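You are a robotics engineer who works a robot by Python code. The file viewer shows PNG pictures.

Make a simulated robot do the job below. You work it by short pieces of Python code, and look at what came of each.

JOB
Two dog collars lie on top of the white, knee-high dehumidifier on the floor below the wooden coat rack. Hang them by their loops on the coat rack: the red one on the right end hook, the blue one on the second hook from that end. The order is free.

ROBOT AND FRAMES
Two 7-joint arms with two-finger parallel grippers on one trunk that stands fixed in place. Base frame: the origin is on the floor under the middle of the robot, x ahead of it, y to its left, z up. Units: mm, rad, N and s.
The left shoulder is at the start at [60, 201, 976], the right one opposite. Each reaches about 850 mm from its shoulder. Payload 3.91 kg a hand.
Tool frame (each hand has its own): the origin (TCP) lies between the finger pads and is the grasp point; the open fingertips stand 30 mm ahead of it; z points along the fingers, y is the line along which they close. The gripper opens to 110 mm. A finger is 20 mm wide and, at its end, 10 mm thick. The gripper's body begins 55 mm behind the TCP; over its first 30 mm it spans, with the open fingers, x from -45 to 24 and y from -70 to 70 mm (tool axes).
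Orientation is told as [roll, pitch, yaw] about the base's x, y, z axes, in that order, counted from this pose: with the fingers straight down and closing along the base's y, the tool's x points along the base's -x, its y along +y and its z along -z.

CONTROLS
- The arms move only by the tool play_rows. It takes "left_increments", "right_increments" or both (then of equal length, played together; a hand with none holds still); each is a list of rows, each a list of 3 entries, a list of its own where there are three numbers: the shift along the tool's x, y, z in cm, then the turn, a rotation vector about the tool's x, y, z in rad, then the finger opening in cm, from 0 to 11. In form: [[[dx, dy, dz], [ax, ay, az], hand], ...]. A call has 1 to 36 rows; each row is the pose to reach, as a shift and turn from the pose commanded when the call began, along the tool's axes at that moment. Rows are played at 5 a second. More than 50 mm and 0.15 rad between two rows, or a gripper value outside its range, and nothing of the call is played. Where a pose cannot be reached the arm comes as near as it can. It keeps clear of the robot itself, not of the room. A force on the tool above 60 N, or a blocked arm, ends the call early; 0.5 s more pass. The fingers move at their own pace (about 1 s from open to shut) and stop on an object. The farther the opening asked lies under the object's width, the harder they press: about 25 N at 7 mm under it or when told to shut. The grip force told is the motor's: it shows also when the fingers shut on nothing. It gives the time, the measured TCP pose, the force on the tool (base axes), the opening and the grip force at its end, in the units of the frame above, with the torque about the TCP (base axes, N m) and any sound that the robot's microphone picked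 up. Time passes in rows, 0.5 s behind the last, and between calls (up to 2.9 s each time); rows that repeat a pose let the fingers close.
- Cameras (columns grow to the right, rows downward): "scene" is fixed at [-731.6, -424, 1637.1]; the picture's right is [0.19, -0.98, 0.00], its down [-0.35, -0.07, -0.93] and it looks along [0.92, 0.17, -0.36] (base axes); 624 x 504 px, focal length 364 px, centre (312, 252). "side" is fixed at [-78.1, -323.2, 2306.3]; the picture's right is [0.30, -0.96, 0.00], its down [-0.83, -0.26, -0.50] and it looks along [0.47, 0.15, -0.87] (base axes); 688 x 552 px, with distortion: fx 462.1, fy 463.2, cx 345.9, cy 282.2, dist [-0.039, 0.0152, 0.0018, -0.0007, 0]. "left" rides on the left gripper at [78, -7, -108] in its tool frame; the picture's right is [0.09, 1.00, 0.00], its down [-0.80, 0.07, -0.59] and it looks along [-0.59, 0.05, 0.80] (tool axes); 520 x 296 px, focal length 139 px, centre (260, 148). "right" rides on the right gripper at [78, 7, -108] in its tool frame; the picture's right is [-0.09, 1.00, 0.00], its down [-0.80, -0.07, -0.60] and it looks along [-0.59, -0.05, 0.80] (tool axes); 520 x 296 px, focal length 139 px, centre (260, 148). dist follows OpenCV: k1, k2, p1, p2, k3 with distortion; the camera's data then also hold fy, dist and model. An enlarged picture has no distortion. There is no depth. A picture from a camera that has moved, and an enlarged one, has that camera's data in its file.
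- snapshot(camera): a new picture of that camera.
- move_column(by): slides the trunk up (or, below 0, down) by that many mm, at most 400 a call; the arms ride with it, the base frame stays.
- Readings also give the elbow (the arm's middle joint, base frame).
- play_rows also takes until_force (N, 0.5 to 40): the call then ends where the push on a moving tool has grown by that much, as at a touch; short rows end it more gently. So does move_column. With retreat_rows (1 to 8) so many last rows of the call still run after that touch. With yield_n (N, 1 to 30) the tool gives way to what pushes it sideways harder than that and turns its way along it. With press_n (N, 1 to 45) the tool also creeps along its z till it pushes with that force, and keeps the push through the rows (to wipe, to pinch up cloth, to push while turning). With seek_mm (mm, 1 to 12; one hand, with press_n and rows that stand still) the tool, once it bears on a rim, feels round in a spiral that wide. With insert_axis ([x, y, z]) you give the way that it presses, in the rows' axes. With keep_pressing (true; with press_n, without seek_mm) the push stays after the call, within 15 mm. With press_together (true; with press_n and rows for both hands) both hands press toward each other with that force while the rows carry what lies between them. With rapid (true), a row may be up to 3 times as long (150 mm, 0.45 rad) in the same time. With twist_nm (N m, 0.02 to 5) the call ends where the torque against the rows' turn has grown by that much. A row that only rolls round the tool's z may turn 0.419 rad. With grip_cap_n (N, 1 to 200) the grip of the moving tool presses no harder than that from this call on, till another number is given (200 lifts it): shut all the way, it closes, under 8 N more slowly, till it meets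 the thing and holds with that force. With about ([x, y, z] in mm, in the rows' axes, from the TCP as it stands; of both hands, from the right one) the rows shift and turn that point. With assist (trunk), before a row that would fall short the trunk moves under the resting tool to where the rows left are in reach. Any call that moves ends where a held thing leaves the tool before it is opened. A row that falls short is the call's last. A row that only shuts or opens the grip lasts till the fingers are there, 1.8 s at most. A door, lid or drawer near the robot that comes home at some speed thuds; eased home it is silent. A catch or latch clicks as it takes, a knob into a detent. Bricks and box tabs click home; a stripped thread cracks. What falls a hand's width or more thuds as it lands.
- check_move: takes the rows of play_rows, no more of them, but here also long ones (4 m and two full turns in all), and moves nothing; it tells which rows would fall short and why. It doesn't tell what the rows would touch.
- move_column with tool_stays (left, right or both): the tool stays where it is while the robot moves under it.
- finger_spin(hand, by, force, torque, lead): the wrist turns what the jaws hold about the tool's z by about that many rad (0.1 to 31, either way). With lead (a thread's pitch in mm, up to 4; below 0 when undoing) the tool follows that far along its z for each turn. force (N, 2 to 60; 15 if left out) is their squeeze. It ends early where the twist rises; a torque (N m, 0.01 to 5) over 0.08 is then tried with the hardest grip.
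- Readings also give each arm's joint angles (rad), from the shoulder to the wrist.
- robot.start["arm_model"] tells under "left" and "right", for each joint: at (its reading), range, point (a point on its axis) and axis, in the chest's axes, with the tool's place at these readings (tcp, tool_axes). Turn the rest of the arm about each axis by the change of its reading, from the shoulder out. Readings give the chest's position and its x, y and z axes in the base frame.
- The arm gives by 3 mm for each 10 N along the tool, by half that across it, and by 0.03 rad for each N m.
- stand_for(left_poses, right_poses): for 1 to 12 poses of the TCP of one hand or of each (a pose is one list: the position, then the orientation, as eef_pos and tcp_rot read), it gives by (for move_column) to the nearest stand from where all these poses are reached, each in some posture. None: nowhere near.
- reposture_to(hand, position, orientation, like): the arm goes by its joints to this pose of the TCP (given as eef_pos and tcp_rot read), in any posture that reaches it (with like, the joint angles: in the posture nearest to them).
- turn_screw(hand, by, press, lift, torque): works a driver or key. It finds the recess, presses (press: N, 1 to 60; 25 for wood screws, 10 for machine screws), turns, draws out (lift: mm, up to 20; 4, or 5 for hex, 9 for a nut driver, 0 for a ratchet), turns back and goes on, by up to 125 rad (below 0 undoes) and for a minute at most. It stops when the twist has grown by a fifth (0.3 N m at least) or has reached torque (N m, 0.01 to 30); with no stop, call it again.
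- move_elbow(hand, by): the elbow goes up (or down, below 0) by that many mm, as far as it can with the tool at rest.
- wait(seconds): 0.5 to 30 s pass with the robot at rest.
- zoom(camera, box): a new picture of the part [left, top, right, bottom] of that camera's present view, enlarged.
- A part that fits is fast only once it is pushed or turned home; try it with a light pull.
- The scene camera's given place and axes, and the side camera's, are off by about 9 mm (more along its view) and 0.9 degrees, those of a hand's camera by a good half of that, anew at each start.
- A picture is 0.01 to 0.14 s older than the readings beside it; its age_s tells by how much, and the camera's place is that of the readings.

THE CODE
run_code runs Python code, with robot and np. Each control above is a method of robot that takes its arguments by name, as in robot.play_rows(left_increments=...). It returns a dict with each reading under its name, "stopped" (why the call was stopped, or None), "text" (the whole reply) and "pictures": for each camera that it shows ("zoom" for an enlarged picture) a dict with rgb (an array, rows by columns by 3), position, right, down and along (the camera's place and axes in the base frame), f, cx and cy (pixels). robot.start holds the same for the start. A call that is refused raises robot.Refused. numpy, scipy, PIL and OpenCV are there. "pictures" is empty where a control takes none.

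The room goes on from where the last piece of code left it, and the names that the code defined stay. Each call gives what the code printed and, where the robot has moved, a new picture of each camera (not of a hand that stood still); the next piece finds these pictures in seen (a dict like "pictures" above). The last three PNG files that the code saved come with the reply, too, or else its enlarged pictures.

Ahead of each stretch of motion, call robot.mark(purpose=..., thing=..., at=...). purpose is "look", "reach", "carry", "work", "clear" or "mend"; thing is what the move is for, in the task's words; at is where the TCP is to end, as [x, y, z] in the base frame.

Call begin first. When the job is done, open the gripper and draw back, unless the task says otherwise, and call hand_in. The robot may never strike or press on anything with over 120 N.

Request:
begin()

```text
The code runs in /workdir/runs/start0.
time: 0.0
left_eef_pos: [419.4, 199.6, 1214.1]
left_tcp_rot: [0.0, 0.0, 0.0]
left_contact_force: [0.0, -0.3, -1.1]
left_ft_torque: [0.03, 0.0, -0.01]
left_grip_width: 110.1
left_grasp_force: 0.1
left_joint angles: [-0.511, 0.276, -0.162, 0.998, -0.311, 1.977, 0.244]
left_elbow: [139.1, 269.5, 1296.1]
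right_eef_pos: [420.3, -201.1, 1214.4]
right_tcp_rot: [0.0, 0.001, -0.003]
right_contact_force: [-0.5, 0.0, -0.3]
right_ft_torque: [-0.02, -0.05, -0.02]
right_grip_width: 109.8
right_grasp_force: 0.0
right_joint angles: [-0.476, 0.274, -0.112, 0.998, -0.323, 1.981, 0.255]
right_elbow: [140.2, -273.3, 1295.7]
trunk travel left (down, up): [-420.0, 170.0]
chest position: [0.6, 0.0, 974.7]
chest axes: [[1.0, 0.0, -0.0015], [0.0, 1.0, 0.0], [0.0015, 0.0, 1.0]]
at 0 s; pictures: scene, right, left, side
```

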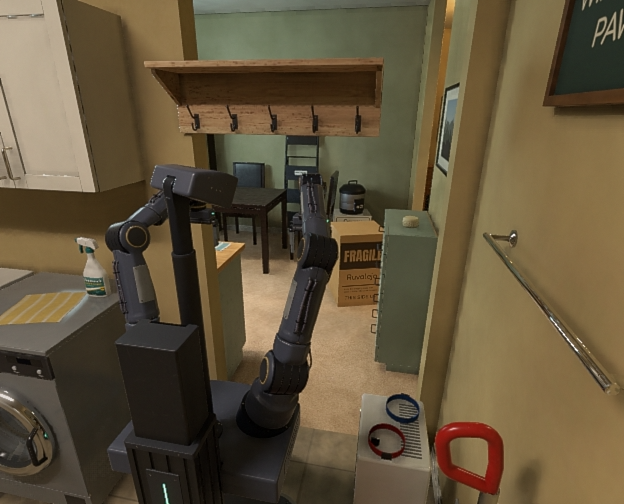

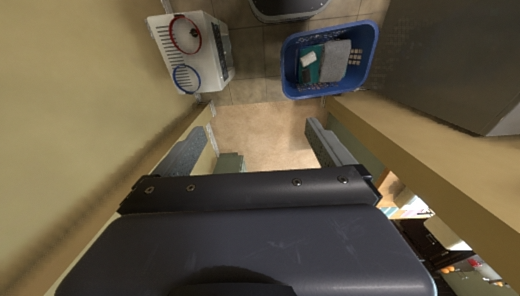

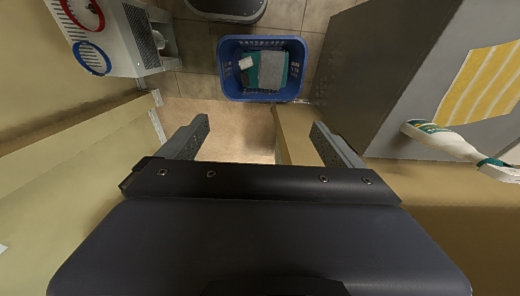

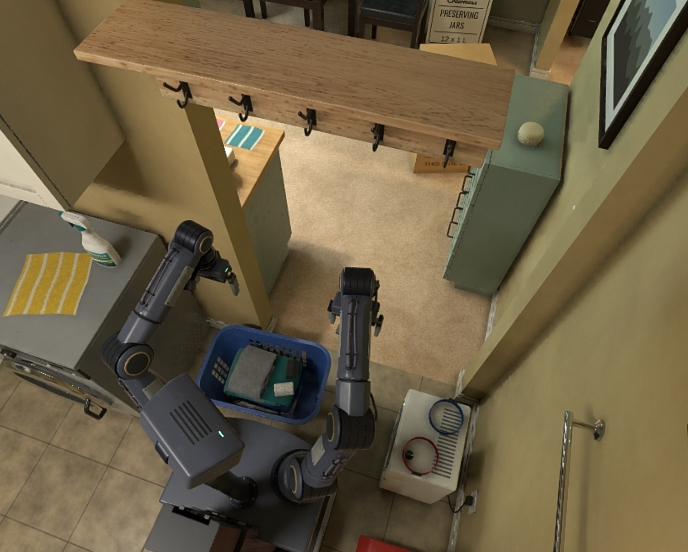

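```python
import json
from PIL import Image
print(robot.start.keys())
print(robot.start['arm_model'])
for k,p in robot.start['pictures'].items():
    print(k,{a:b for a,b in p.items() if a!='rgb'})
Z={}
def zm(name,cam,box):
    r=robot.zoom(camera=cam,box=box)
    p=r['pictures']['zoom']; Z[name]=p
    Image.fromarray(p['rgb']).save(name+'.png')
    print(name,p['rgb'].shape,{a:b for a,b in p.items() if a!='rgb'})
    return p
zm('sc_col','scene',[350,380,440,470])
zm('sd_col','side',[385,385,485,485])
zm('r_col','right',[140,5,240,105])
```

```text
dict_keys(['stopped', 'text', 'time', 'left_eef_pos', 'left_tcp_rot', 'left_contact_force', 'left_ft_torque', 'left_grip_width', 'left_grasp_force', 'left_joint angles', 'left_elbow', 'right_eef_pos', 'right_tcp_rot', 'right_contact_force', 'right_ft_torque', 'right_grip_width', 'right_grasp_force', 'right_joint angles', 'right_elbow', 'trunk travel left (down, up)', 'chest position', 'chest axes', 'pictures', 'arm_model'])
{'left': {'at': [-0.51138, 0.27559, -0.16266, 0.9985, -0.3098, 1.97659, 0.24382], 'range': [[-2.25147, 2.25147], [-1.46608, 2.05949], [-2.56563, 2.56563], [0.03491, 2.6529], [-2.86234, 2.86234], [-2.00713, 2.00713], [-3.00197, 3.00197]], 'point': [[58.7, 146.2, -150.9], [58.5, 201.4, 0.3], [82.4, 222.2, 96.6], [138.2, 270.7, 321.4], [227.1, 248.5, 361.0], [416.1, 201.5, 445.2], [416.3, 201.5, 375.2]], 'axis': [[-0.0015, 0.3429, 0.9394], [0.4898, 0.8192, -0.2983], [-0.2358, -0.2049, -0.95], [0.3475, 0.8951, -0.2793], [-0.8907, 0.2219, -0.3969], [0.2415, 0.9704, 0.0006], [-0.0024, 0.0, 1.0]], 'slides': [False, False, False, False, False, False, False], 'tcp': [416.6, 201.5, 240.2], 'tool_axes': [[-1.0, 0.0, -0.0024], [0.0, 1.0, 0.0], [0.0024, 0.0, -1.0]]}, 'right': {'at': [-0.47717, 0.27384, -0.11083, 0.99833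, -0.32341, 1.9806, 0.25482], 'range': [[-2.25147, 2.25147], [-1.46608, 2.05949], [-2.56563, 2.56563], [0.03491, 2.6529], [-2.86234, 2.86234], [-2.00713, 2.00713], [-3.00197, 3.00197]], 'point': [[58.7, -146.2, -150.9], [58.5, -201.4, 0.3], [82.7, -223.0, 96.4], [139.2, -273.5, 320.5], [227.7, -250.4, 360.5], [415.8, -201.4, 445.5], [416.0, -201.4, 375.5]], 'axis': [[0.0015, 0.3429, -0.9394], [-0.4598, 0.8344, 0.3039], [0.2387, -0.2134, 0.9474], [-0.3623, 0.8855, 0.2908], [0.8867, 0.2313, 0.4004], [-0.2522, 0.9677, -0.0004], [0.0022, 0.0002, -1.0]], 'slides': [False, False, False, False, False, False, False], 'tcp': [416.3, -201.3, 240.5], 'tool_axes': [[-1.0, -0.0001, -0.0022], [-0.0001, 1.0, 0.0002], [0.0022, 0.0002, -1.0]]}}
scene {'position': array([-731.6, -424. , 1637.1]), 'right': array([ 0.187 , -0.9824,  0.    ]), 'down': array([-0.3496, -0.0665, -0.9345]), 'along': array([ 0.918 ,  0.1747, -0.3559]), 'f': 363.9, 'cx': 312.0, 'cy': 252.0, 'age_s': 0.111}
right {'position': array([ 341.3, -194. , 1321.8]), 'right': array([ 8.84e-02,  9.96e-01, -1.00e-04]), 'down': array([ 0.8008, -0.0711,  0.5947]), 'along': array([ 0.5923, -0.0526, -0.804 ]), 'f': 139.2, 'cx': 260.0, 'cy': 148.0, 'age_s': 0.101}
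left {'position': array([ 343.2,  194.7, 1323.8]), 'right': array([-0.0881,  0.9961,  0.0014]), 'down': array([0.8018, 0.0701, 0.5935]), 'along': array([ 0.5911,  0.0534, -0.8048]), 'f': 139.2, 'cx': 260.0, 'cy': 148.0, 'age_s': 0.098}
side {'position': array([ -78.1, -323.2, 2306.3]), 'right': array([ 0.2962, -0.9551,  0.    ]), 'down': array([-0.8294, -0.2572, -0.4959]), 'along': array([ 0.4736,  0.1469, -0.8684]), 'f': 462.1, 'cx': 345.9, 'cy': 282.2, 'fy': 463.2, 'dist': array([-0.039 ,  0.0152,  0.0018, -0.0007,  0.    ]), 'model': 'radial', 'age_s': 0.098}
sc_col (504, 624, 3) {'position': array([-731.6, -424. , 1637.1]), 'right': array([ 0.187 , -0.9824,  0.    ]), 'down': array([-0.3496, -0.0665, -0.9345]), 'along': array([ 0.918 ,  0.1747, -0.3559]), 'f': 2038.1, 'cx': -152.8, 'cy': -716.8, 'age_s': 0.111}
sd_col (548, 688, 3) {'position': array([ -78.1, -323.2, 2306.3]), 'right': array([ 0.2962, -0.9551,  0.    ]), 'down': array([-0.8294, -0.2572, -0.4959]), 'along': array([ 0.4736,  0.1469, -0.8684]), 'f': 2502.3, 'cx': -142.6, 'cy': -556.2, 'age_s': 0.098}
r_col (296, 520, 3) {'position': array([ 341.3, -194. , 1321.8]), 'right': array([ 8.84e-02,  9.96e-01, -1.00e-04]), 'down': array([ 0.8008, -0.0711,  0.5947]), 'along': array([ 0.5923, -0.0526, -0.804 ]), 'f': 412.0, 'cx': 467.2, 'cy': 423.3, 'age_s': 0.101}
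at 0 s; pictures: sc_col.png, sd_col.png, r_col.png
```

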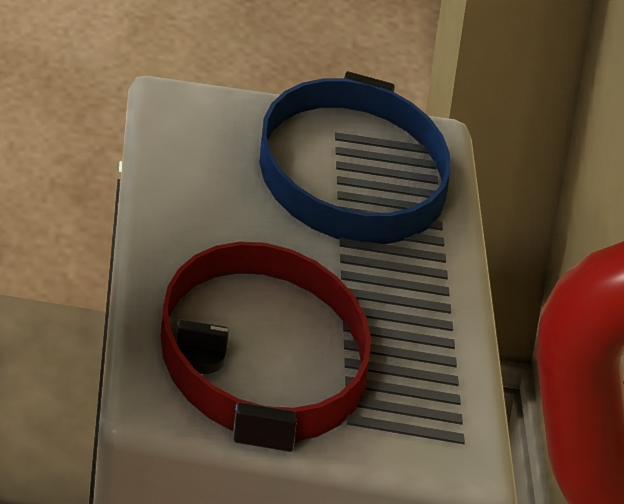

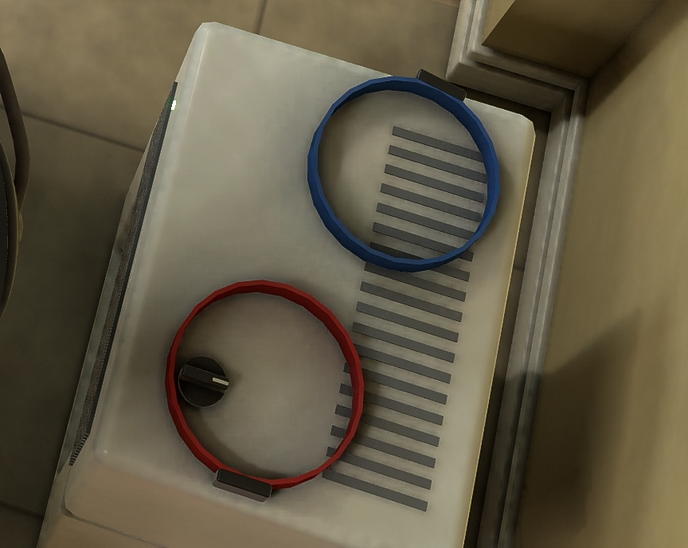

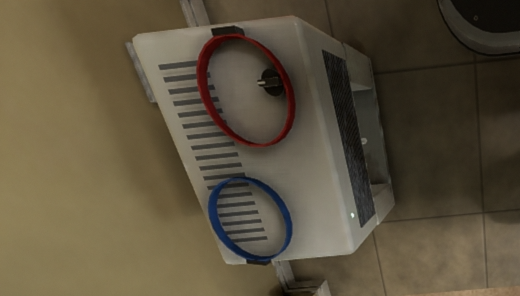

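```python
zm('sc_hk','scene',[295,85,395,155])
zm('sd_hk','side',[360,100,475,190])
zm('sc_rack','scene',[135,40,395,170])
```

```text
sc_hk (504, 624, 3) {'position': array([-731.6, -424. , 1637.1]), 'right': array([ 0.187 , -0.9824,  0.    ]), 'down': array([-0.3496, -0.0665, -0.9345]), 'along': array([ 0.918 ,  0.1747, -0.3559]), 'f': 2271.0, 'cx': 106.1, 'cy': 1075.7, 'age_s': 0.111}
sd_hk (548, 688, 3) {'position': array([ -78.1, -323.2, 2306.3]), 'right': array([ 0.2962, -0.9551,  0.    ]), 'down': array([-0.8294, -0.2572, -0.4959]), 'along': array([ 0.4736,  0.1469, -0.8684]), 'f': 2731.1, 'cx': -83.6, 'cy': 1089.6, 'age_s': 0.098}
sc_rack (504, 624, 3) {'position': array([-731.6, -424. , 1637.1]), 'right': array([ 0.187 , -0.9824,  0.    ]), 'down': array([-0.3496, -0.0665, -0.9345]), 'along': array([ 0.918 ,  0.1747, -0.3559]), 'f': 873.5, 'cx': 424.8, 'cy': 604.8, 'age_s': 0.111}
at 0 s; pictures: sc_hk.png, sd_hk.png, sc_rack.png
```

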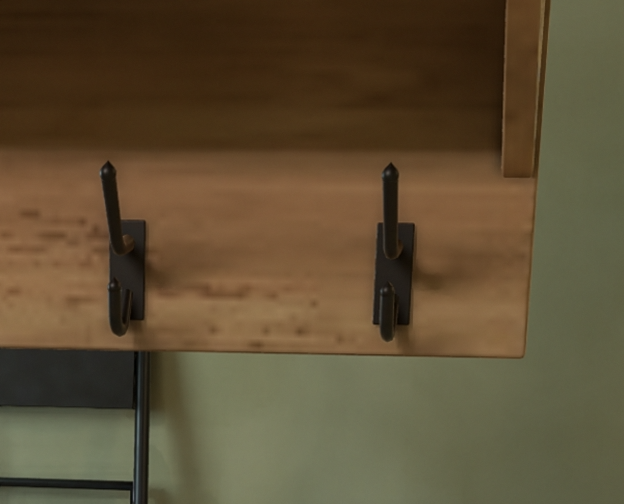

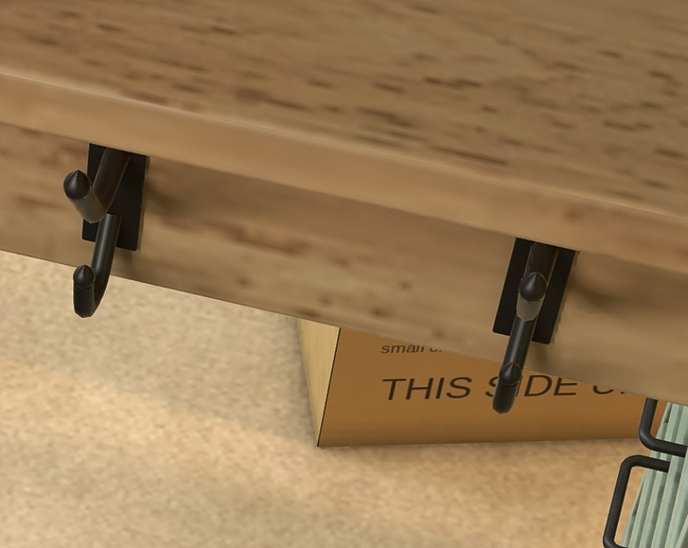

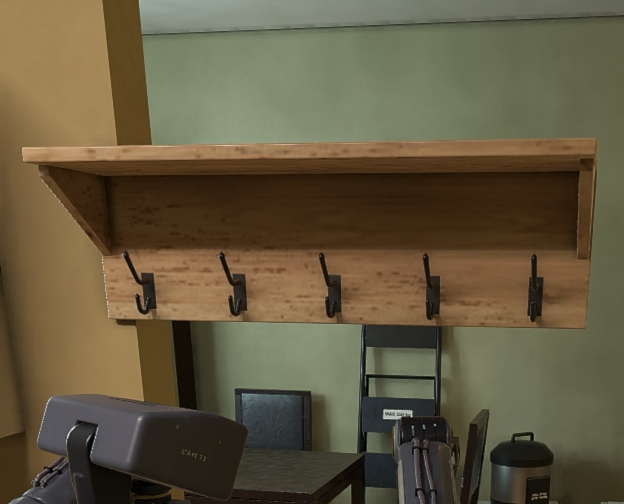

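```python
import cv2
def ray(p,uv):
    u,v=uv
    if 'dist' in p and p.get('dist') is not None:
        K=np.array([[p['f'],0,p['cx']],[0,p.get('fy',p['f']),p['cy']],[0,0,1]])
        x,y=cv2.undistortPoints(np.array([[[u,v]]],float),K,np.array(p['dist']))[0,0]
    else:
        x=(u-p['cx'])/p['f']; y=(v-p['cy'])/p['f']
    d=np.array(p['right'])*x+np.array(p['down'])*y+np.array(p['along'])
    return np.array(p['position'],float),d/np.linalg.norm(d)
def tri(*obs):
    A=np.zeros((3,3));b=np.zeros(3);rs=[]
    for p,uv in obs:
        if isinstance(p,str):p=Z[p]
        o,d=ray(p,uv);M=np.eye(3)-np.outer(d,d);A+=M;b+=M@o;rs.append((o,M))
    X=np.linalg.solve(A,b)
    return X.round(1),[round(float(np.linalg.norm(M@(X-o))),1) for o,M in rs]
def proj(p,X):
    if isinstance(p,str):p=Z[p]
    d=np.array(X,float)-p['position']
    z=d@p['along']
    return np.stack([p['cx']+p['f']*(d@p['right'])/z,p['cy']+p['f']*(d@p['down'])/z],-1)
def onz(p,uv,z):
    if isinstance(p,str):p=Z[p]
    o,d=ray(p,uv);return (o+d*(z-o[2])/d[2]).round(1)
print('h1 tip',tri(('sc_hk',(391,163)),('sd_hk',(534,277))))
print('h2 tip',tri(('sc_hk',(108,161)),('sd_hk',(76,175))))
print('h1 lowtip',tri(('sc_hk',(387,284)),('sd_hk',(512,366))))
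print('h2 lowtip',tri(('sc_hk',(114,279)),('sd_hk',(83,269))))
print('h1 plate BL',tri(('sc_hk',(373,324)),('sd_hk',(492,333))))
print('h1 plate BR',tri(('sc_hk',(409,325)),('sd_hk',(550,344))))
print('h2 plate BR',tri(('sc_hk',(143,320)),('sd_hk',(137,251))))
print('knob mark end',tri(('sc_col',(228,329)),('sd_col',(229,384)),('r_col',(258,83))))
print('grille near right',tri(('sc_col',(464,440)),('sd_col',(427,507)),('r_col',(160,67))))
print('grille far left',tri(('sc_col',(335,136)),('sd_col',(393,131)),('r_col',(267,238))))
print('led',tri(('sc_col',(120,167)),('sd_col',(174,105)),('r_col',(353,215))))
zm('sc_hkL','scene',[175,90,255,150])
zm('sd_hkL','side',[155,65,270,135])
zm('l_col','left',[40,0,170,90])
```

```text
h1 tip (array([ 626.9, -321.2, 1661.5]), [4.7, 4.7])
h2 tip (array([ 625.8, -163.9, 1663.5]), [2.9, 2.9])
h1 lowtip (array([ 651.2, -320.7, 1597.6]), [4.0, 4.0])
h2 lowtip (array([ 649.7, -163. , 1600. ]), [2.8, 2.8])
h1 plate BL (array([ 689.5, -310.5, 1574.1]), [4.2, 4.2])
h1 plate BR (array([ 690.9, -331.7, 1573.6]), [4.1, 4.1])
h2 plate BR (array([ 689.8, -173.8, 1575.6]), [2.4, 2.4])
knob mark end (array([ 268.6, -480.8,  558.4]), [1.6, 7.7, 9.2])
grille near right (array([ 236.6, -624.5,  533.9]), [1.7, 7.6, 9.1])
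grille far left (array([ 471.9, -554.5,  539.3]), [2.4, 8.1, 10.1])
led (array([ 456.1, -404.5,  497. ]), [2.6, 7.7, 10.1])
sc_hkL (504, 624, 3) {'position': array([-731.6, -424. , 1637.1]), 'right': array([ 0.187 , -0.9824,  0.    ]), 'down': array([-0.3496, -0.0665, -0.9345]), 'along': array([ 0.918 ,  0.1747, -0.3559]), 'f': 2838.8, 'cx': 1068.6, 'cy': 1281.6, 'age_s': 0.111}
sd_hkL (548, 688, 3) {'position': array([ -78.1, -323.2, 2306.3]), 'right': array([ 0.2962, -0.9551,  0.    ]), 'down': array([-0.8294, -0.2572, -0.4959]), 'along': array([ 0.4736,  0.1469, -0.8684]), 'f': 2711.3, 'cx': 1135.5, 'cy': 1353.5, 'age_s': 0.098}
l_col (296, 520, 3) {'position': array([ 343.2,  194.7, 1323.8]), 'right': array([-0.0881,  0.9961,  0.0014]), 'down': array([0.8018, 0.0701, 0.5935]), 'along': array([ 0.5911,  0.0534, -0.8048]), 'f': 457.7, 'cx': 769.8, 'cy': 486.8, 'age_s': 0.098}
at 0 s; pictures: sc_hkL.png, sd_hkL.png, l_col.png
```

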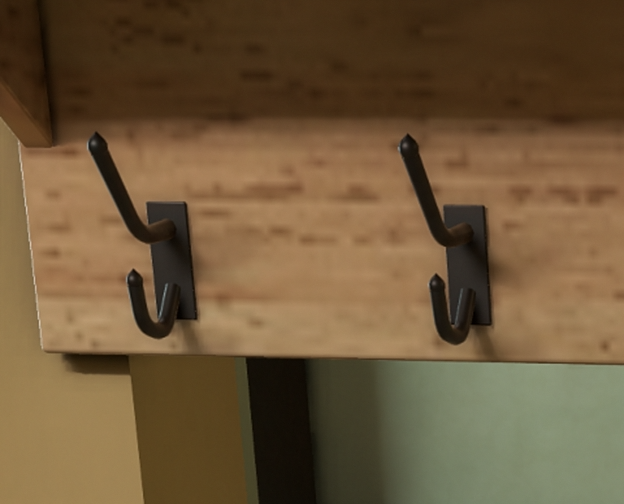

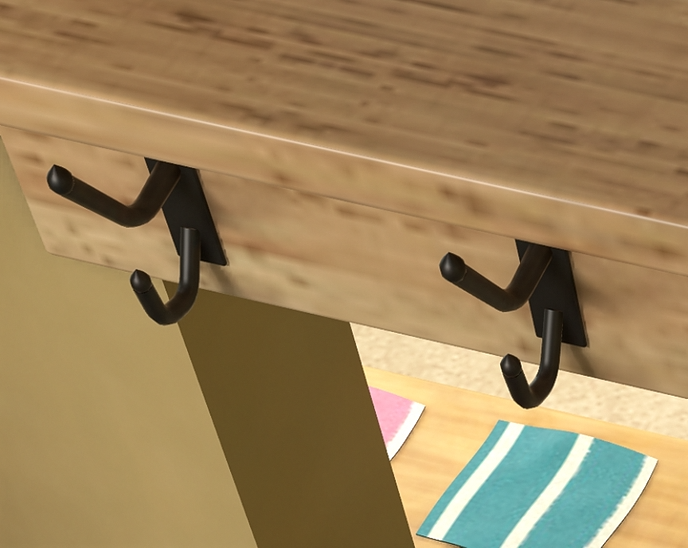

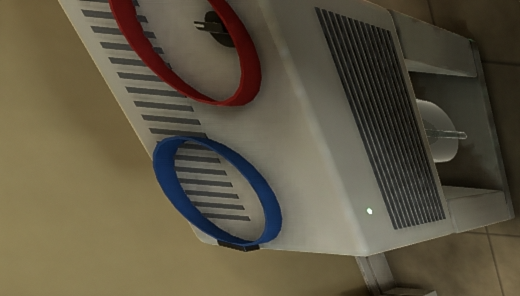

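```python
zm('sd_rh','side',[305,255,410,345])
zm('sd_lh','side',[160,210,270,305])
zm('sd_bask','side',[195,315,340,435])
```

```text
sd_rh (548, 688, 3) {'position': array([ -78.1, -323.2, 2306.3]), 'right': array([ 0.2962, -0.9551,  0.    ]), 'down': array([-0.8294, -0.2572, -0.4959]), 'along': array([ 0.4736,  0.1469, -0.8684]), 'f': 2818.3, 'cx': 272.9, 'cy': 165.7, 'age_s': 0.098}
sd_lh (548, 688, 3) {'position': array([ -78.1, -323.2, 2306.3]), 'right': array([ 0.2962, -0.9551,  0.    ]), 'down': array([-0.8294, -0.2572, -0.4959]), 'along': array([ 0.4736,  0.1469, -0.8684]), 'f': 2653.3, 'cx': 1099.1, 'cy': 417.0, 'age_s': 0.098}
sd_bask (548, 688, 3) {'position': array([ -78.1, -323.2, 2306.3]), 'right': array([ 0.2962, -0.9551,  0.    ]), 'down': array([-0.8294, -0.2572, -0.4959]), 'along': array([ 0.4736,  0.1469, -0.8684]), 'f': 2101.3, 'cx': 702.2, 'cy': -148.7, 'age_s': 0.098}
at 0 s; pictures: sd_rh.png, sd_lh.png, sd_bask.png
```

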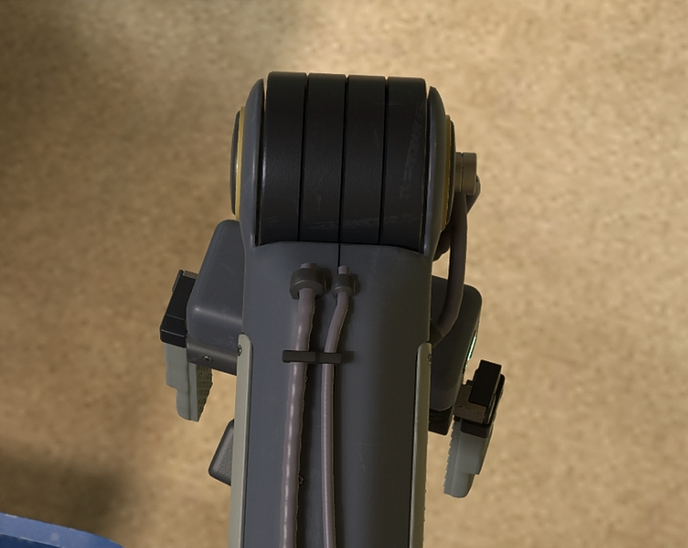

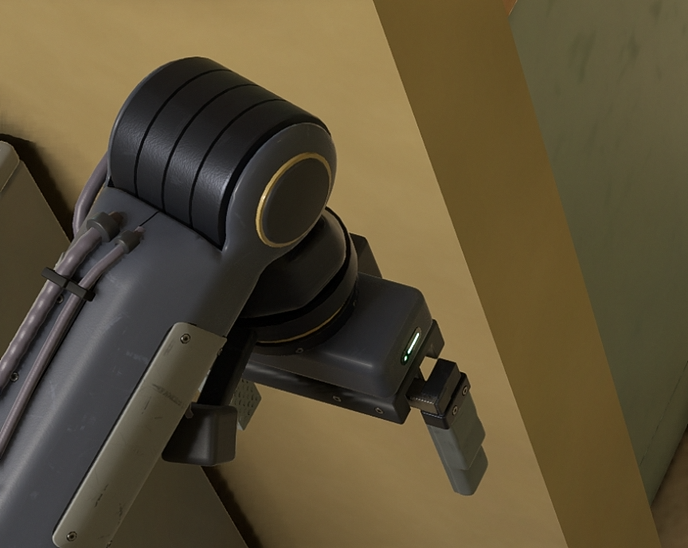

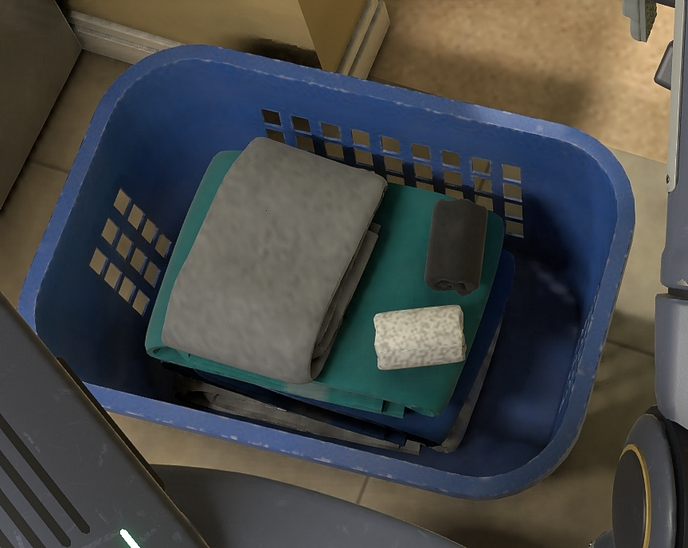

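```python
zm('r_bask','right',[270,15,390,105])
zm('l_bask','left',[205,28,320,108])
zm('sc_right','scene',[400,200,624,504])
```

```text
r_bask (296, 520, 3) {'position': array([ 341.3, -194. , 1321.8]), 'right': array([ 8.84e-02,  9.96e-01, -1.00e-04]), 'down': array([ 0.8008, -0.0711,  0.5947]), 'along': array([ 0.5923, -0.0526, -0.804 ]), 'f': 457.7, 'cx': 29.8, 'cy': 437.4, 'age_s': 0.101}
l_bask (296, 520, 3) {'position': array([ 343.2,  194.7, 1323.8]), 'right': array([-0.0881,  0.9961,  0.0014]), 'down': array([0.8018, 0.0701, 0.5935]), 'along': array([ 0.5911,  0.0534, -0.8048]), 'f': 515.0, 'cx': 250.8, 'cy': 444.0, 'age_s': 0.098}
sc_right (504, 624, 3) {'position': array([-731.6, -424. , 1637.1]), 'right': array([ 0.187 , -0.9824,  0.    ]), 'down': array([-0.3496, -0.0665, -0.9345]), 'along': array([ 0.918 ,  0.1747, -0.3559]), 'f': 603.4, 'cx': 106.7, 'cy': 86.2, 'age_s': 0.111}
at 0 s; pictures: r_bask.png, l_bask.png, sc_right.png
```

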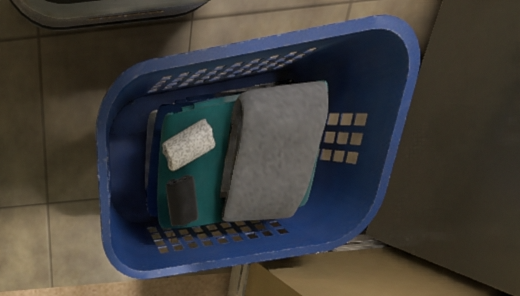

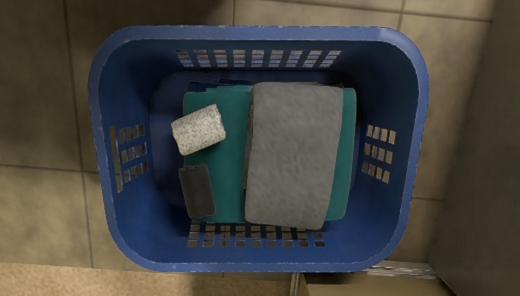

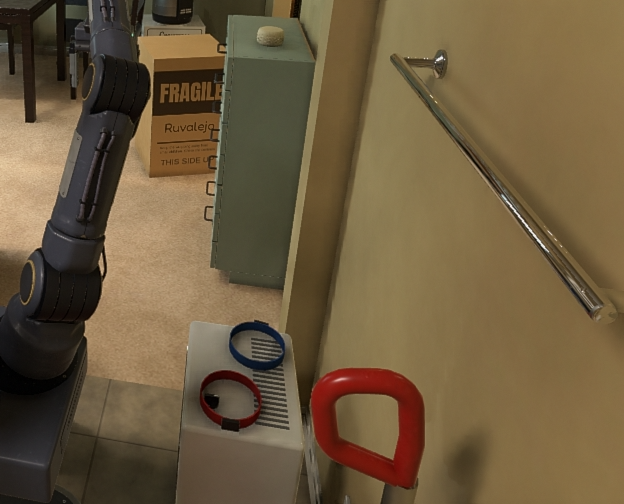

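```python
zm('sd_right','side',[330,380,640,552])
zm('sc_top','scene',[320,45,400,145])
zm('sd_top','side',[430,40,570,180])
S=robot.start['pictures']
for n,X in [('R fing left',[420.3,-201.1+60,1184.4]),('R fing right',[420.3,-201.1-60,1184.4])]:
    print(n,proj('sd_rh',X))
print(proj('sd_lh',[419.4,199.6-60,1184.1]))
```

```text
sd_right (548, 688, 3) {'position': array([ -78.1, -323.2, 2306.3]), 'right': array([ 0.2962, -0.9551,  0.    ]), 'down': array([-0.8294, -0.2572, -0.4959]), 'along': array([ 0.4736,  0.1469, -0.8684]), 'f': 1005.4, 'cx': 34.5, 'cy': -85.9, 'age_s': 0.098}
sc_top (504, 624, 3) {'position': array([-731.6, -424. , 1637.1]), 'right': array([ 0.187 , -0.9824,  0.    ]), 'down': array([-0.3496, -0.0665, -0.9345]), 'along': array([ 0.918 ,  0.1747, -0.3559]), 'f': 1834.3, 'cx': 70.1, 'cy': 1043.3, 'age_s': 0.111}
sd_top (548, 688, 3) {'position': array([ -78.1, -323.2, 2306.3]), 'right': array([ 0.2962, -0.9551,  0.    ]), 'down': array([-0.8294, -0.2572, -0.4959]), 'along': array([ 0.4736,  0.1469, -0.8684]), 'f': 1753.8, 'cx': -250.2, 'cy': 936.6, 'age_s': 0.098}
R fing left [212.98765265 384.73269516]
R fing right [477.01001945 459.23116095]
[487.40190443 468.56701356]
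at 0 s; pictures: sd_right.png, sc_top.png, sd_top.png
```

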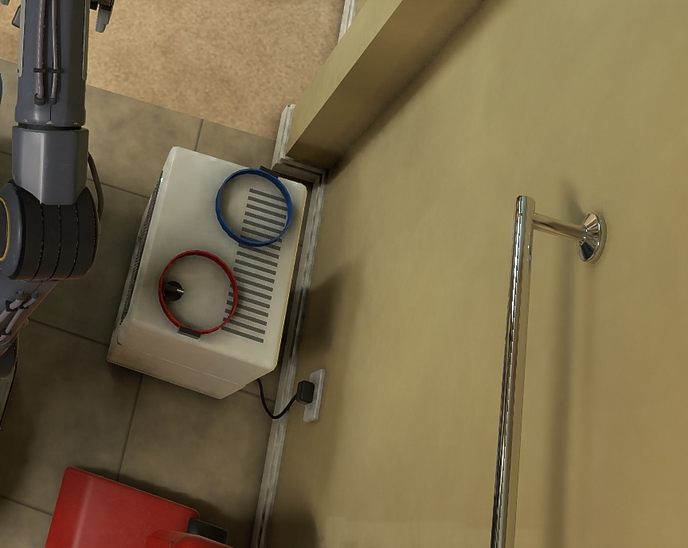

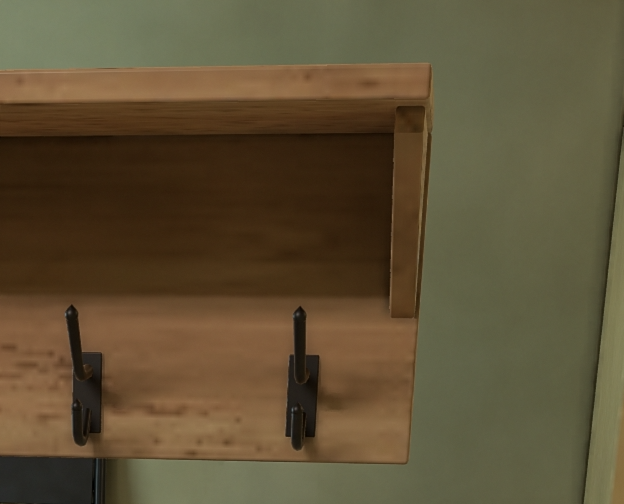

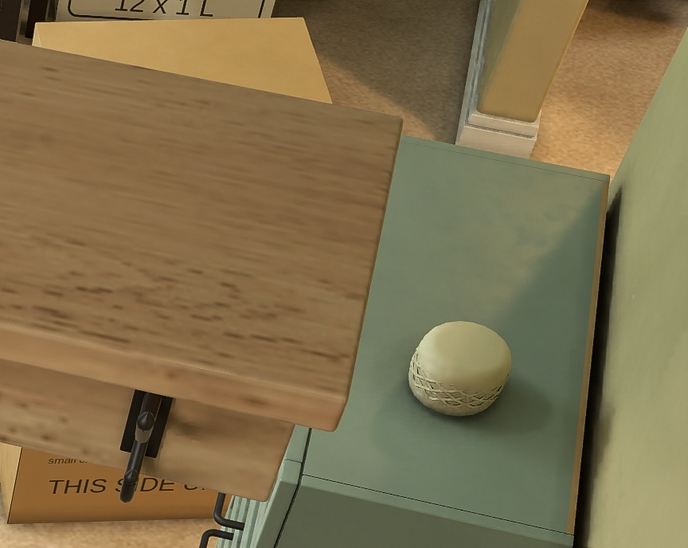

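```python
from scipy.spatial.transform import Rotation as Ro
from scipy.optimize import least_squares
CAM={}
for n in Z: CAM[n]={'sc':'scene','sd':'side','r':'right','l':'left'}[n.split('_')[0]]
for k in S: Z['0_'+k]=S[k]; CAM['0_'+k]=k
cams=['scene','side','right','left']
CORR={c:np.zeros(6) for c in cams}
def cor(n,C=None):
    C=C or CORR
    p=dict(Z[n]); c=C[CAM[n]]
    R=np.stack([p['right'],p['down'],p['along']],1)
    p['position']=p['position']+R@c[:3]
    R=R@Ro.from_rotvec(c[3:]).as_matrix()
    p['right'],p['down'],p['along']=R.T
    return p
OBS={
'h1tip':[('sc_hk',(391,163)),('sd_hk',(535,275))],
'h2tip':[('sc_hk',(108,161)),('sd_hk',(76,173))],
'h1ball':[('sc_hk',(391,173)),('sd_hk',(533,288))],
'h2ball':[('sc_hk',(108,171)),('sd_hk',(77,186))],
'h5ball':[('sc_hkL',(97,144)),('sd_hkL',(60,180))],
'h4ball':[('sc_hkL',(408,146)),('sd_hkL',(452,267))],
'h5low':[('sc_hkL',(134.5,280)),('sd_hkL',(141,281))],
'h4low':[('sc_hkL',(437,284)),('sd_hkL',(511,365))],
'h1BL':[('sc_hk',(373,324)),('sd_hk',(492,333))],
'h1BR':[('sc_hk',(409,325)),('sd_hk',(550,344))],
'h2BR':[('sc_hk',(143,320)),('sd_hk',(137,251))],
'h5BR':[('sc_hkL',(195,319)),('sd_hkL',(225,266))],
'h4BR':[('sc_hkL',(490,325)),('sd_hkL',(586,348))],
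'knob':[('sc_col',(228,329)),('sd_col',(229,384)),('r_col',(258,83)),('l_col',(194,25))],
'gnr':[('sc_col',(464,440)),('sd_col',(427,507)),('r_col',(160,67))],
'gfl':[('sc_col',(335,136)),('sd_col',(393,131)),('r_col',(267,238)),('l_col',(250,218))],
'led':[('sc_col',(120,167)),('sd_col',(174,105)),('r_col',(353,215)),('l_col',(370,211))],
'bh1':[('sd_bask',(122,201)),('r_bask',(352,158)),('l_bask',(386,177))],
'bh2':[('sd_bask',(98,262)),('r_bask',(360,119)),('l_bask',(392,137))],
'sock':[('sd_bask',(420,335)),('r_bask',(188,144)),('l_bask',(198,130))],
'fRl':[('sd_rh',(191,410))],
'fRr':[('sd_rh',(458,487))],
'fLr':[('sd_lh',(469,481))],
'railend':[('sc_right',(394,57)),('sd_right',(525,199))],
'boxBL':[('sc_right',(149,177)),('sd_top',(8,523))],
}
KNOWN={'fRl':([420.3,-141.1,1184.4],3),'fRr':([420.3,-261.1,1184.4],3),'fLr':([419.4,139.6,1184.1],4)}
def extra(P):
    r=[]
    r+= [(P[a][2]-P['h1ball'][2])/0.7 for a in ['h2ball','h4ball','h5ball']]
    r+= [(P['gnr'][2]-P['gfl'][2])/1.0, P['boxBL'][2]/8]
    return r
def BA(verbose=True):
    names=list(OBS)
    X0=[KNOWN[n][0] if n in KNOWN else tri(*OBS[n])[0] for n in names]
    x0=np.r_[np.zeros(24),np.ravel(X0)]
    def f(x,det=False):
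        C={c:x[6*i:6*i+6] for i,c in enumerate(cams)}
        P={n:x[24+3*i:27+3*i] for i,n in enumerate(names)}
        cc={};r=[];D={}
        for n in names:
            D[n]=[]
            for im,uv in OBS[n]:
                if im not in cc: cc[im]=cor(im,C)
                e=proj(cc[im],P[n])-uv
                sig=max(1.2,cc[im]['f']*(0.002 if CAM[im] in('left','right') else 0.0006))
                r+=list(e/sig);D[n].append(e.round(1).tolist())
            if n in KNOWN: r+=list((P[n]-KNOWN[n][0])/KNOWN[n][1])
        for c in cams:
            s=1 if c in('scene','side') else .55
            r+=list(C[c][:3]/(np.array([5,5,8])*s))+list(C[c][3:]/(0.009*s))
        r+=extra(P)
        return (C,P,D) if det else np.array(r)
    res=least_squares(f,x0,x_scale=np.r_[np.tile([1,1,1,.001,.001,.001],4),np.ones(len(x0)-24)],loss='soft_l1',f_scale=2)
    C,P,D=f(res.x,True)
    cov=np.linalg.inv(res.jac.T@res.jac);sd=np.sqrt(np.diag(cov))
    CORR.update(C)
    if verbose:
        for c in cams: print(c,C[c][:3].round(1),np.degrees(C[c][3:]).round(2))
        for i,n in enumerate(names): print(n,P[n].round(1),sd[24+3*i:27+3*i].round(1),D[n])
    return P
P=BA()
def T(*obs): return tri(*[(cor(n),uv) for n,uv in obs])
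```

```text
scene [-0.2 -2.2 12.8] [-0.22  0.18 -0.5 ]
side [ 3.2 -2.6 -7.5] [ 0.31  0.26 -0.32]
right [0.8 1.4 0.5] [-0.15  0.37 -0.09]
left [ 1.1 -0.8  1.9] [-0.08  0.04  0.72]
h1tip [ 652.1 -321.4 1655.7] [4.3 2.4 3.6] [[-0.5, 0.0], [0.5, 0.1]]
h2tip [ 652.2 -160.6 1655.8] [4.4 2.3 3.6] [[-0.6, -0.0], [0.5, 0.1]]
h1ball [ 651.7 -321.8 1650.4] [4.3 2.4 3.6] [[-0.3, 0.3], [0.3, 0.1]]
h2ball [ 652.  -161.1 1650.4] [4.4 2.3 3.6] [[0.1, 0.1], [-0.1, -0.0]]
h5ball [ 653.2  321.2 1650.3] [5.  3.9 3.6] [[0.1, -0.3], [-0.1, -0.0]]
h4ball [ 653.1  160.7 1650.4] [4.8 3.1 3.6] [[0.2, -0.1], [-0.1, -0.0]]
h5low [ 677.1  321.7 1587.1] [5.  3.9 3.7] [[-0.1, -0.0], [0.1, 0.0]]
h4low [ 676.6  160.6 1587.6] [4.7 3.1 3.6] [[-0.2, -0.0], [0.1, 0.0]]
h1BL [ 715.1 -311.  1567.3] [4.4 2.5 3.6] [[-0.4, 0.0], [0.4, 0.1]]
h1BR [ 716.4 -332.7 1567.1] [4.4 2.5 3.6] [[0.2, -0.0], [-0.2, -0.0]]
h2BR [ 716.5 -171.8 1567. ] [4.5 2.3 3.6] [[0.7, 0.0], [-0.6, -0.1]]
h5BR [ 716.7  311.  1567.2] [5.1 3.9 3.7] [[0.2, 0.0], [-0.1, -0.0]]
h4BR [ 716.5  149.9 1567. ] [4.8 3.1 3.7] [[0.5, 0.1], [-0.3, -0.0]]
knob [ 279.2 -487.4  552.7] [3.1 2.8 5.7] [[-0.0, -0.1], [0.0, 0.1], [-0.2, 0.2], [0.1, -0.2]]
gnr [ 247.9 -632.3  527.9] [3.3 3.4 5.9] [[0.1, -0.1], [-0.4, 0.2], [-0.3, 0.3]]
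gfl [ 486.8 -562.5  528. ] [3.5 3.2 5.9] [[-0.2, 0.2], [0.4, -0.5], [0.3, -0.3], [-0.1, -0.2]]
led [ 469.8 -410.8  486.6] [3.3 2.6 6.1] [[0.1, -0.2], [0.1, 0.3], [-0.0, 0.1], [0.4, -0.3]]
bh1 [504.3 490.  181.2] [ 5.2  7.4 17.4] [[0.0, -0.1], [-0.1, -0.5], [0.0, 0.3]]
bh2 [435.8 486.4 177. ] [ 4.5  6.9 16.3] [[0.1, 0.1], [0.0, -0.3], [0.0, 0.3]]
sock [445.7 119.  249.1] [ 3.9  3.1 11.5] [[0.0, 0.5], [0.7, 1.0], [-0.3, -0.1]]
fRl [ 418.2 -141.3 1183.5] [2.1 1.8 2.9] [[0.1, -0.3]]
fRr [ 418.2 -263.4 1183.4] [2.1 1.9 2.9] [[-0.2, -0.4]]
fLr [ 420.5  141.1 1185.2] [2.5 2.5 3.6] [[0.1, 0.1]]
railend [ 307.3 -716.3 1324.1] [3.3 3.9 4.3] [[1.0, -0.1], [-0.5, -0.1]]
boxBL [ 2.1459e+03 -1.2440e+02  1.6000e+00] [12.5  6.6  7.6] [[0.1, 0.5], [-0.0, -0.1]]
at 0 s; pictures: none, as the robot has not moved
```

```python
def onp(n,uv,ax,val):
    o,d=ray(cor(n),uv);return (o+d*(val-o[ax])/d[ax]).round(1)
print('upper')
for uv in [(60,180),(95,199),(125,215),(138,213),(150,198),(168,168)]: print(onp('sd_hkL',uv,1,321.4))
for uv in [(97,144),(115,185),(135,225),(146,235),(157,232),(168,228)]: print('sc',onp('sc_hkL',uv,1,321.4))
print('lower')
for uv in [(141,281),(155,310),(167,316),(183,298),(189,270),(190,235)]: print(onp('sd_hkL',uv,1,321.4))
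print('shelf front top right',T(('sc_top',(431,64)),('sd_top',(347,403))))
print('shelf front bot right',T(('sc_top',(430,95)),('sd_top',(337,430))))
print('board bot right',T(('sc_top',(408,463)),('sd_top',(267,500))))
print('bracket bottom',onp('sc_top',(390,317),0,715),onp('sc_top',(414,317),0,715))
print('rail wall mount',T(('sc_right',(441,64)),('sd_right',(594,238))))
print('dehum corners',[onp('sd_col',uv,2,527) for uv in [(205,24),(533,120),(95,458)]])
print('door post',onp('sd_right',(286,157),2,100),onp('sd_right',(328,170),2,100),onp('sd_right',(293,106),2,100))
for n in ['sd_col','sc_col']:
    Image.fromarray(Z[n]['rgb']).resize((Z[n]['rgb'].shape[1]*2,Z[n]['rgb'].shape[0]*2),Image.LANCZOS).point(lambda v:255*(v/255)**0.65).save(n+'2.png')
```

```text
upper
[ 653.5  321.4 1650. ]
[ 668.1  321.4 1631.3]
[ 681.3  321.4 1614.7]
[ 689.   321.4 1610. ]
[ 698.8  321.4 1609.8]
[ 715.3  321.4 1611.8]
sc [ 653.4  321.4 1650.1]
sc [ 666.9  321.4 1631.5]
sc [ 682.9  321.4 1612.9]
sc [ 693.2  321.4 1608.1]
sc [ 705.   321.4 1609.4]
sc [ 717.1  321.4 1611.1]
lower
[ 676.7  321.4 1587.4]
[ 678.5  321.4 1572.1]
[ 684.2  321.4 1564.8]
[ 697.4  321.4 1563.5]
[ 706.8  321.4 1570. ]
[ 714.7  321.4 1581.1]
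shelf front top right (array([ 535.9, -401.2, 1789.1]), [0.2, 0.2])
shelf front bot right (array([ 537.5, -401.8, 1772.6]), [0.1, 0.1])
board bot right (array([ 720.9, -401.7, 1549.8]), [0.3, 0.3])
bracket bottom [ 715.  -381.8 1649.8] [ 715.  -398.8 1650. ]
rail wall mount (array([ 289.6, -782.9, 1322.5]), [0.5, 0.5])
dehum corners [array([ 522.1, -416.3,  527. ]), array([ 524.4, -656.3,  527. ]), array([ 211.6, -414.7,  527. ])]
door post [ 719.1 -681.6  100. ] [ 718.1 -776.   100. ] [ 841.6 -675.7  100. ]
at 0 s; pictures: sd_col2.png, sc_col2.png
```

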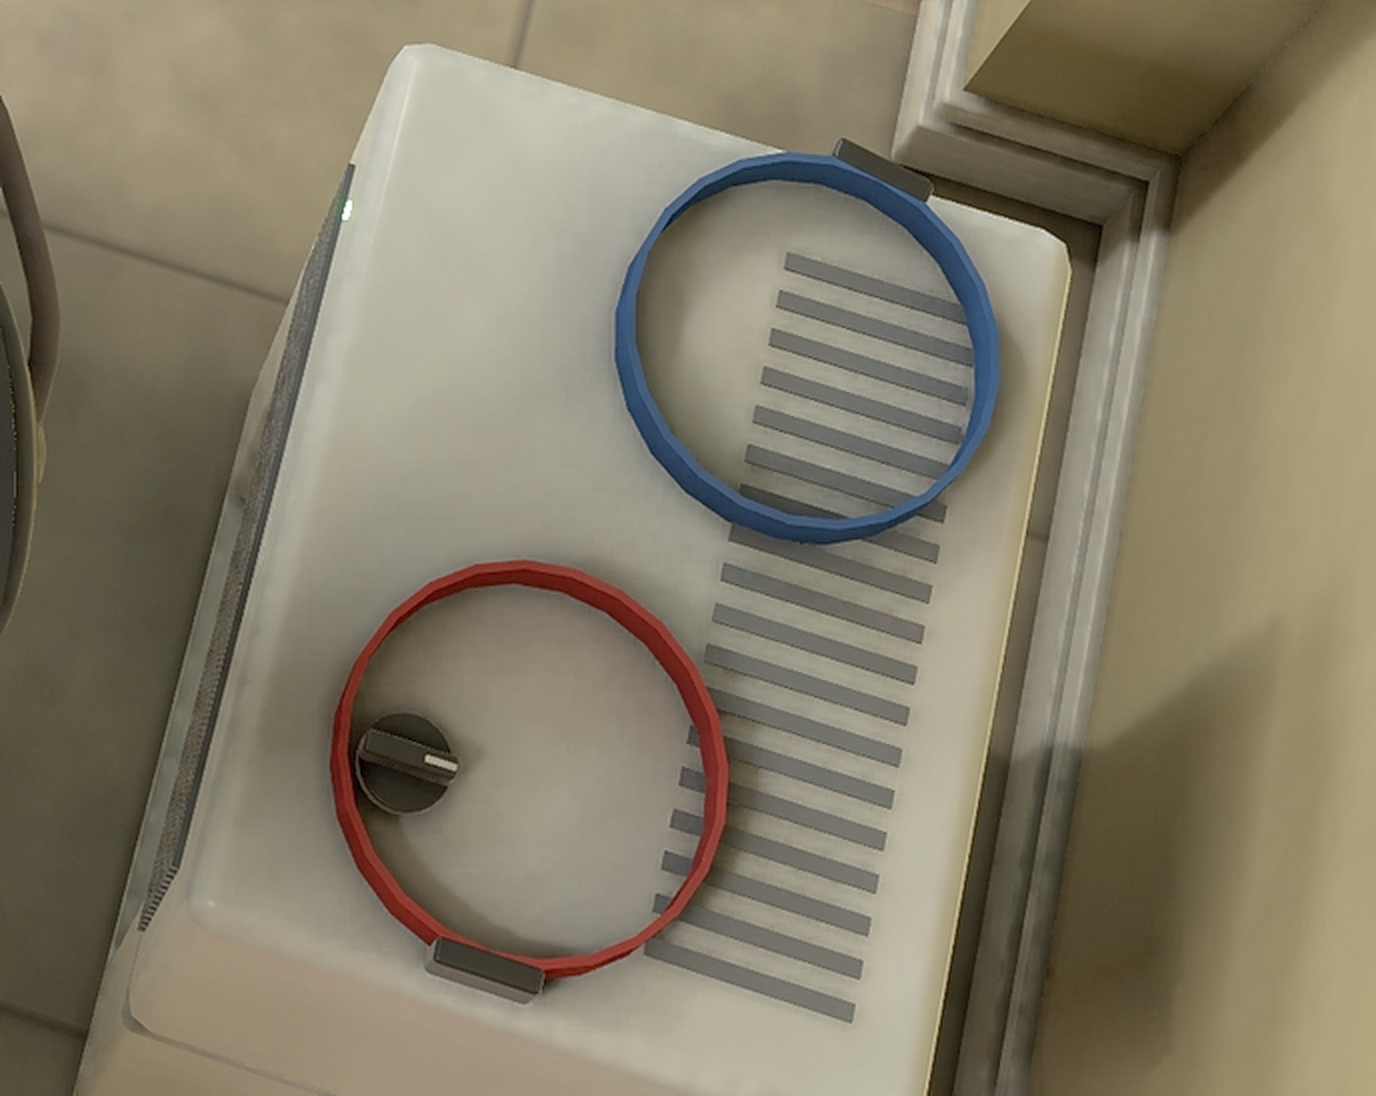

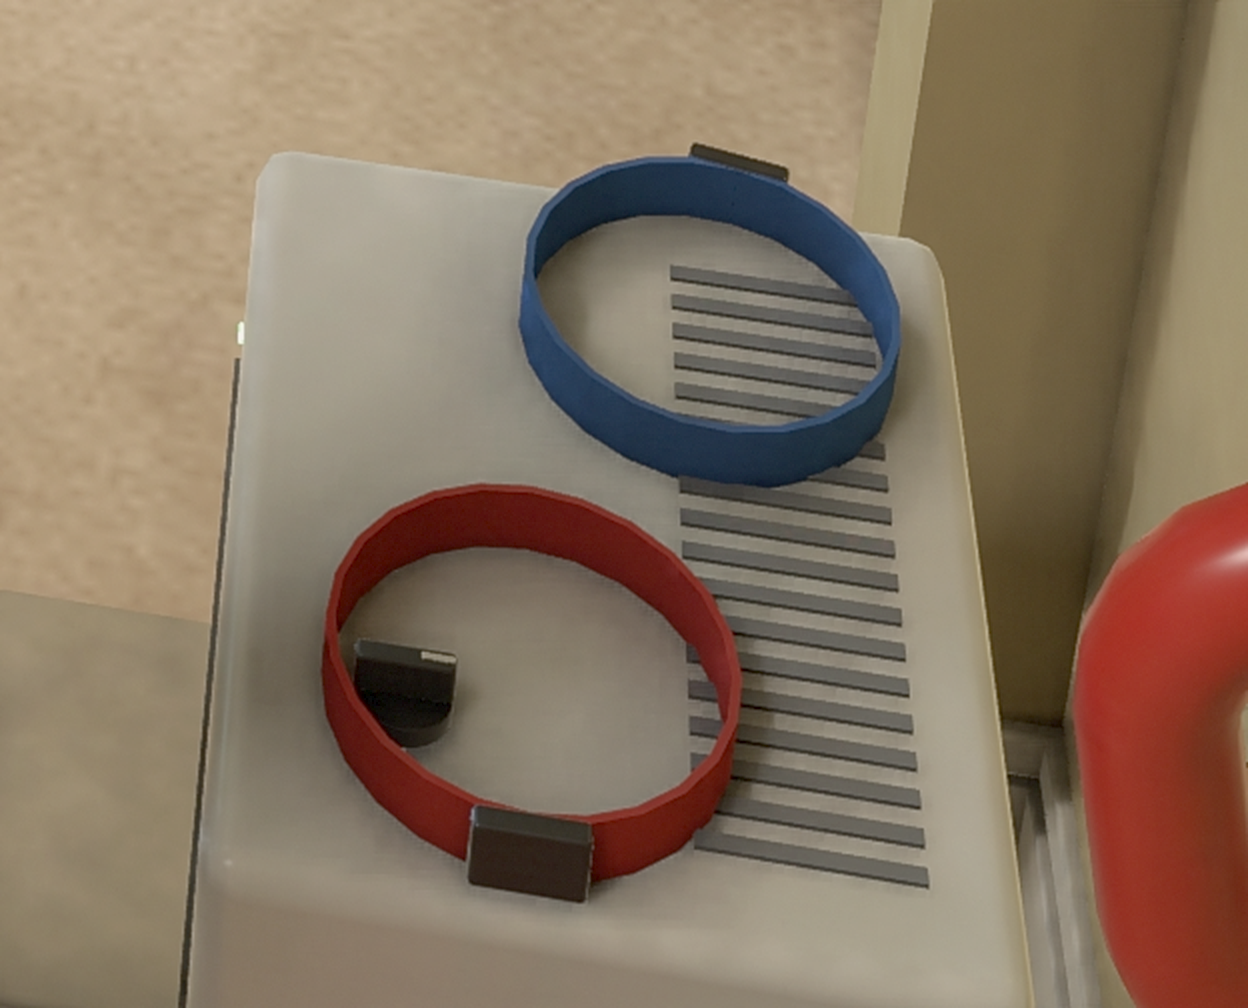

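```python
def mask(rgb,col):
    r,g,b=[rgb[...,i].astype(float) for i in range(3)]
    return (r>1.7*g+8)&(r>1.7*b+8) if col=='red' else (b>1.35*r+6)&(b>1.1*g)
def band(par,n=48):
    cx,cy,z0,h,a,b,ph=par
    t=np.linspace(0,2*np.pi,n+1)
    out=[]
    for dr in(-1.5,1.5):
        for z in(z0,z0+h):
            x=(a+dr)*np.cos(t);y=(b+dr)*np.sin(t)
            out.append(np.c_[cx+x*np.cos(ph)-y*np.sin(ph),cy+x*np.sin(ph)+y*np.cos(ph),np.full(n+1,z)])
    return out
def render(p,rings,ss=2):
    H,W=p['rgb'].shape[:2]
    m=np.zeros((H*ss,W*ss),np.uint8)
    q=[np.round((proj(p,r)*ss-0.5)*16).astype(np.int32) for r in rings]
    for i,j in[(0,1),(2,3),(0,2),(1,3)]:
        for k in range(len(q[0])-1):
            cv2.fillConvexPoly(m,np.array([q[i][k],q[i][k+1],q[j][k+1],q[j][k]]),255,8,4)
    return cv2.resize(m,(W,H),interpolation=cv2.INTER_AREA)/255.
from scipy.optimize import minimize
FIT={}
for col,uv in[('red',(265,385)),('blue',(403,174))]:
    c=onp('sd_col',uv,2,540)
    ims=[(cor(n),mask(Z[n]['rgb'],col).astype(float)) for n in['sd_col','sc_col','r_col','l_col']]
    sc=np.array([1,1,1,1,1,1,.05])
    f=lambda x:sum(np.abs(render(p,band(x*sc))-m).sum() for p,m in ims)
    x0=np.array([c[0],c[1],528,24,76,69,0])/sc
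    res=minimize(f,x0,method='Nelder-Mead',options=dict(initial_simplex=np.vstack([x0,x0+np.eye(7)*2]),maxfev=500))
    FIT[col]=res.x*sc;print(col,FIT[col].round(2),res.fun)
print('red buckle',T(('sc_col',(236,404)),('sd_col',(219,469))),T(('sc_col',(296,411)),('sd_col',(272,485))))
print('blue buckle',T(('sc_col',(346,72)),('sd_col',(421,69))),T(('sc_col',(394,83)),('sd_col',(467,91))))
print('knob',onp('sd_col',(203,382),2,537))
```

```text
red [ 2.8910e+02 -5.1132e+02  5.2814e+02  2.3940e+01  6.3310e+01  6.3300e+01
  5.2000e-01] 22994.62352941177
blue [ 455.7  -573.28  528.77   22.52   63.14   63.22    0.87] 1890.5450980392156
red buckle (array([ 225.5, -493.2,  551.7]), [0.0, 0.0]) (array([ 226.1, -528.7,  553.5]), [0.2, 0.2])
blue buckle (array([ 528.5, -569.7,  550.9]), [0.1, 0.1]) (array([ 522.2, -603.7,  552.4]), [0.2, 0.2])
knob [ 278.3 -471.7  537. ]
at 0 s; pictures: none, as the robot has not moved
```

```python
R0=np.diag([-1.,1,-1])
def Rof(rpy): return Ro.from_euler('xyz',rpy).as_matrix()@R0
def rpyof(R): return Ro.from_matrix(R@R0).as_euler('xyz')
H=-np.pi/2
poses={'rg':[289,-574.6,562,0,0,0],'bg':[467.8,-511.2,562,0,0,-0.19],
'rh0':[640,-385,1606,0,H,0],'rh1':[678,-385,1553,0,H,0],'bh0':[640,-98,1606,0,H,0],'bh1':[678,-98,1553,0,H,0]}
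print('all',robot.stand_for(right_poses=list(poses.values())))
for k,v in poses.items(): print(k,robot.stand_for(right_poses=[v])['text'])
AM=robot.start['arm_model']['right']
def fk(q,cz=974.7):
    R=np.eye(3);t=np.zeros(3);pts=[]
    for i in range(7):
        p=np.array(AM['point'][i]);a=np.array(AM['axis'][i]);a=a/np.linalg.norm(a)
        pts.append(R@p+t)
        Ri=Ro.from_rotvec(a*(q[i]-AM['at'][i])).as_matrix()
        t=t+R@(p-Ri@p);R=R@Ri
    o=np.array([0.6,0,cz])
    return R@np.array(AM['tcp'])+t+o,R@np.array(AM['tool_axes']).T,np.array(pts)+o
q=np.array(AM['at'])
for e in[0.035,0.2,0.4,0.6,0.8,1.0,1.5,2.0,2.65]:
    q[3]=e;_,_,pts=fk(q);print(e,np.linalg.norm(pts[5]-pts[1]).round())
for up in[0,80,120,140,170]:
    print(up,{k:round(float(np.linalg.norm(np.array(v[:3])-205*Rof(v[3:])[:,2]-[60,-201,976+up]))) for k,v in poses.items()})
```

```text
all {'stopped': None, 'text': 'by: None', 'by': None, 'pictures': {}}
rg by: 0.0
bg by: -100.0
rh0 by: None
rh1 by: None
bh0 by: None
bh1 by: None
0.035 650.0
0.2 647.0
0.4 637.0
0.6 621.0
0.8 599.0
1.0 571.0
1.5 476.0
2.0 352.0
2.65 160.0
0 {'rg': 485, 'bg': 553, 'rh0': 756, 'rh1': 733, 'bh0': 740, 'bh1': 717}
80 {'rg': 525, 'bg': 588, 'rh0': 691, 'rh1': 672, 'bh0': 674, 'bh1': 654}
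120 {'rg': 548, 'bg': 609, 'rh0': 659, 'rh1': 643, 'bh0': 641, 'bh1': 625}
140 {'rg': 560, 'bg': 620, 'rh0': 644, 'rh1': 629, 'bh0': 626, 'bh1': 610}
170 {'rg': 579, 'bg': 637, 'rh0': 621, 'rh1': 608, 'bh0': 602, 'bh1': 589}
at 0 s; pictures: scene, side
```

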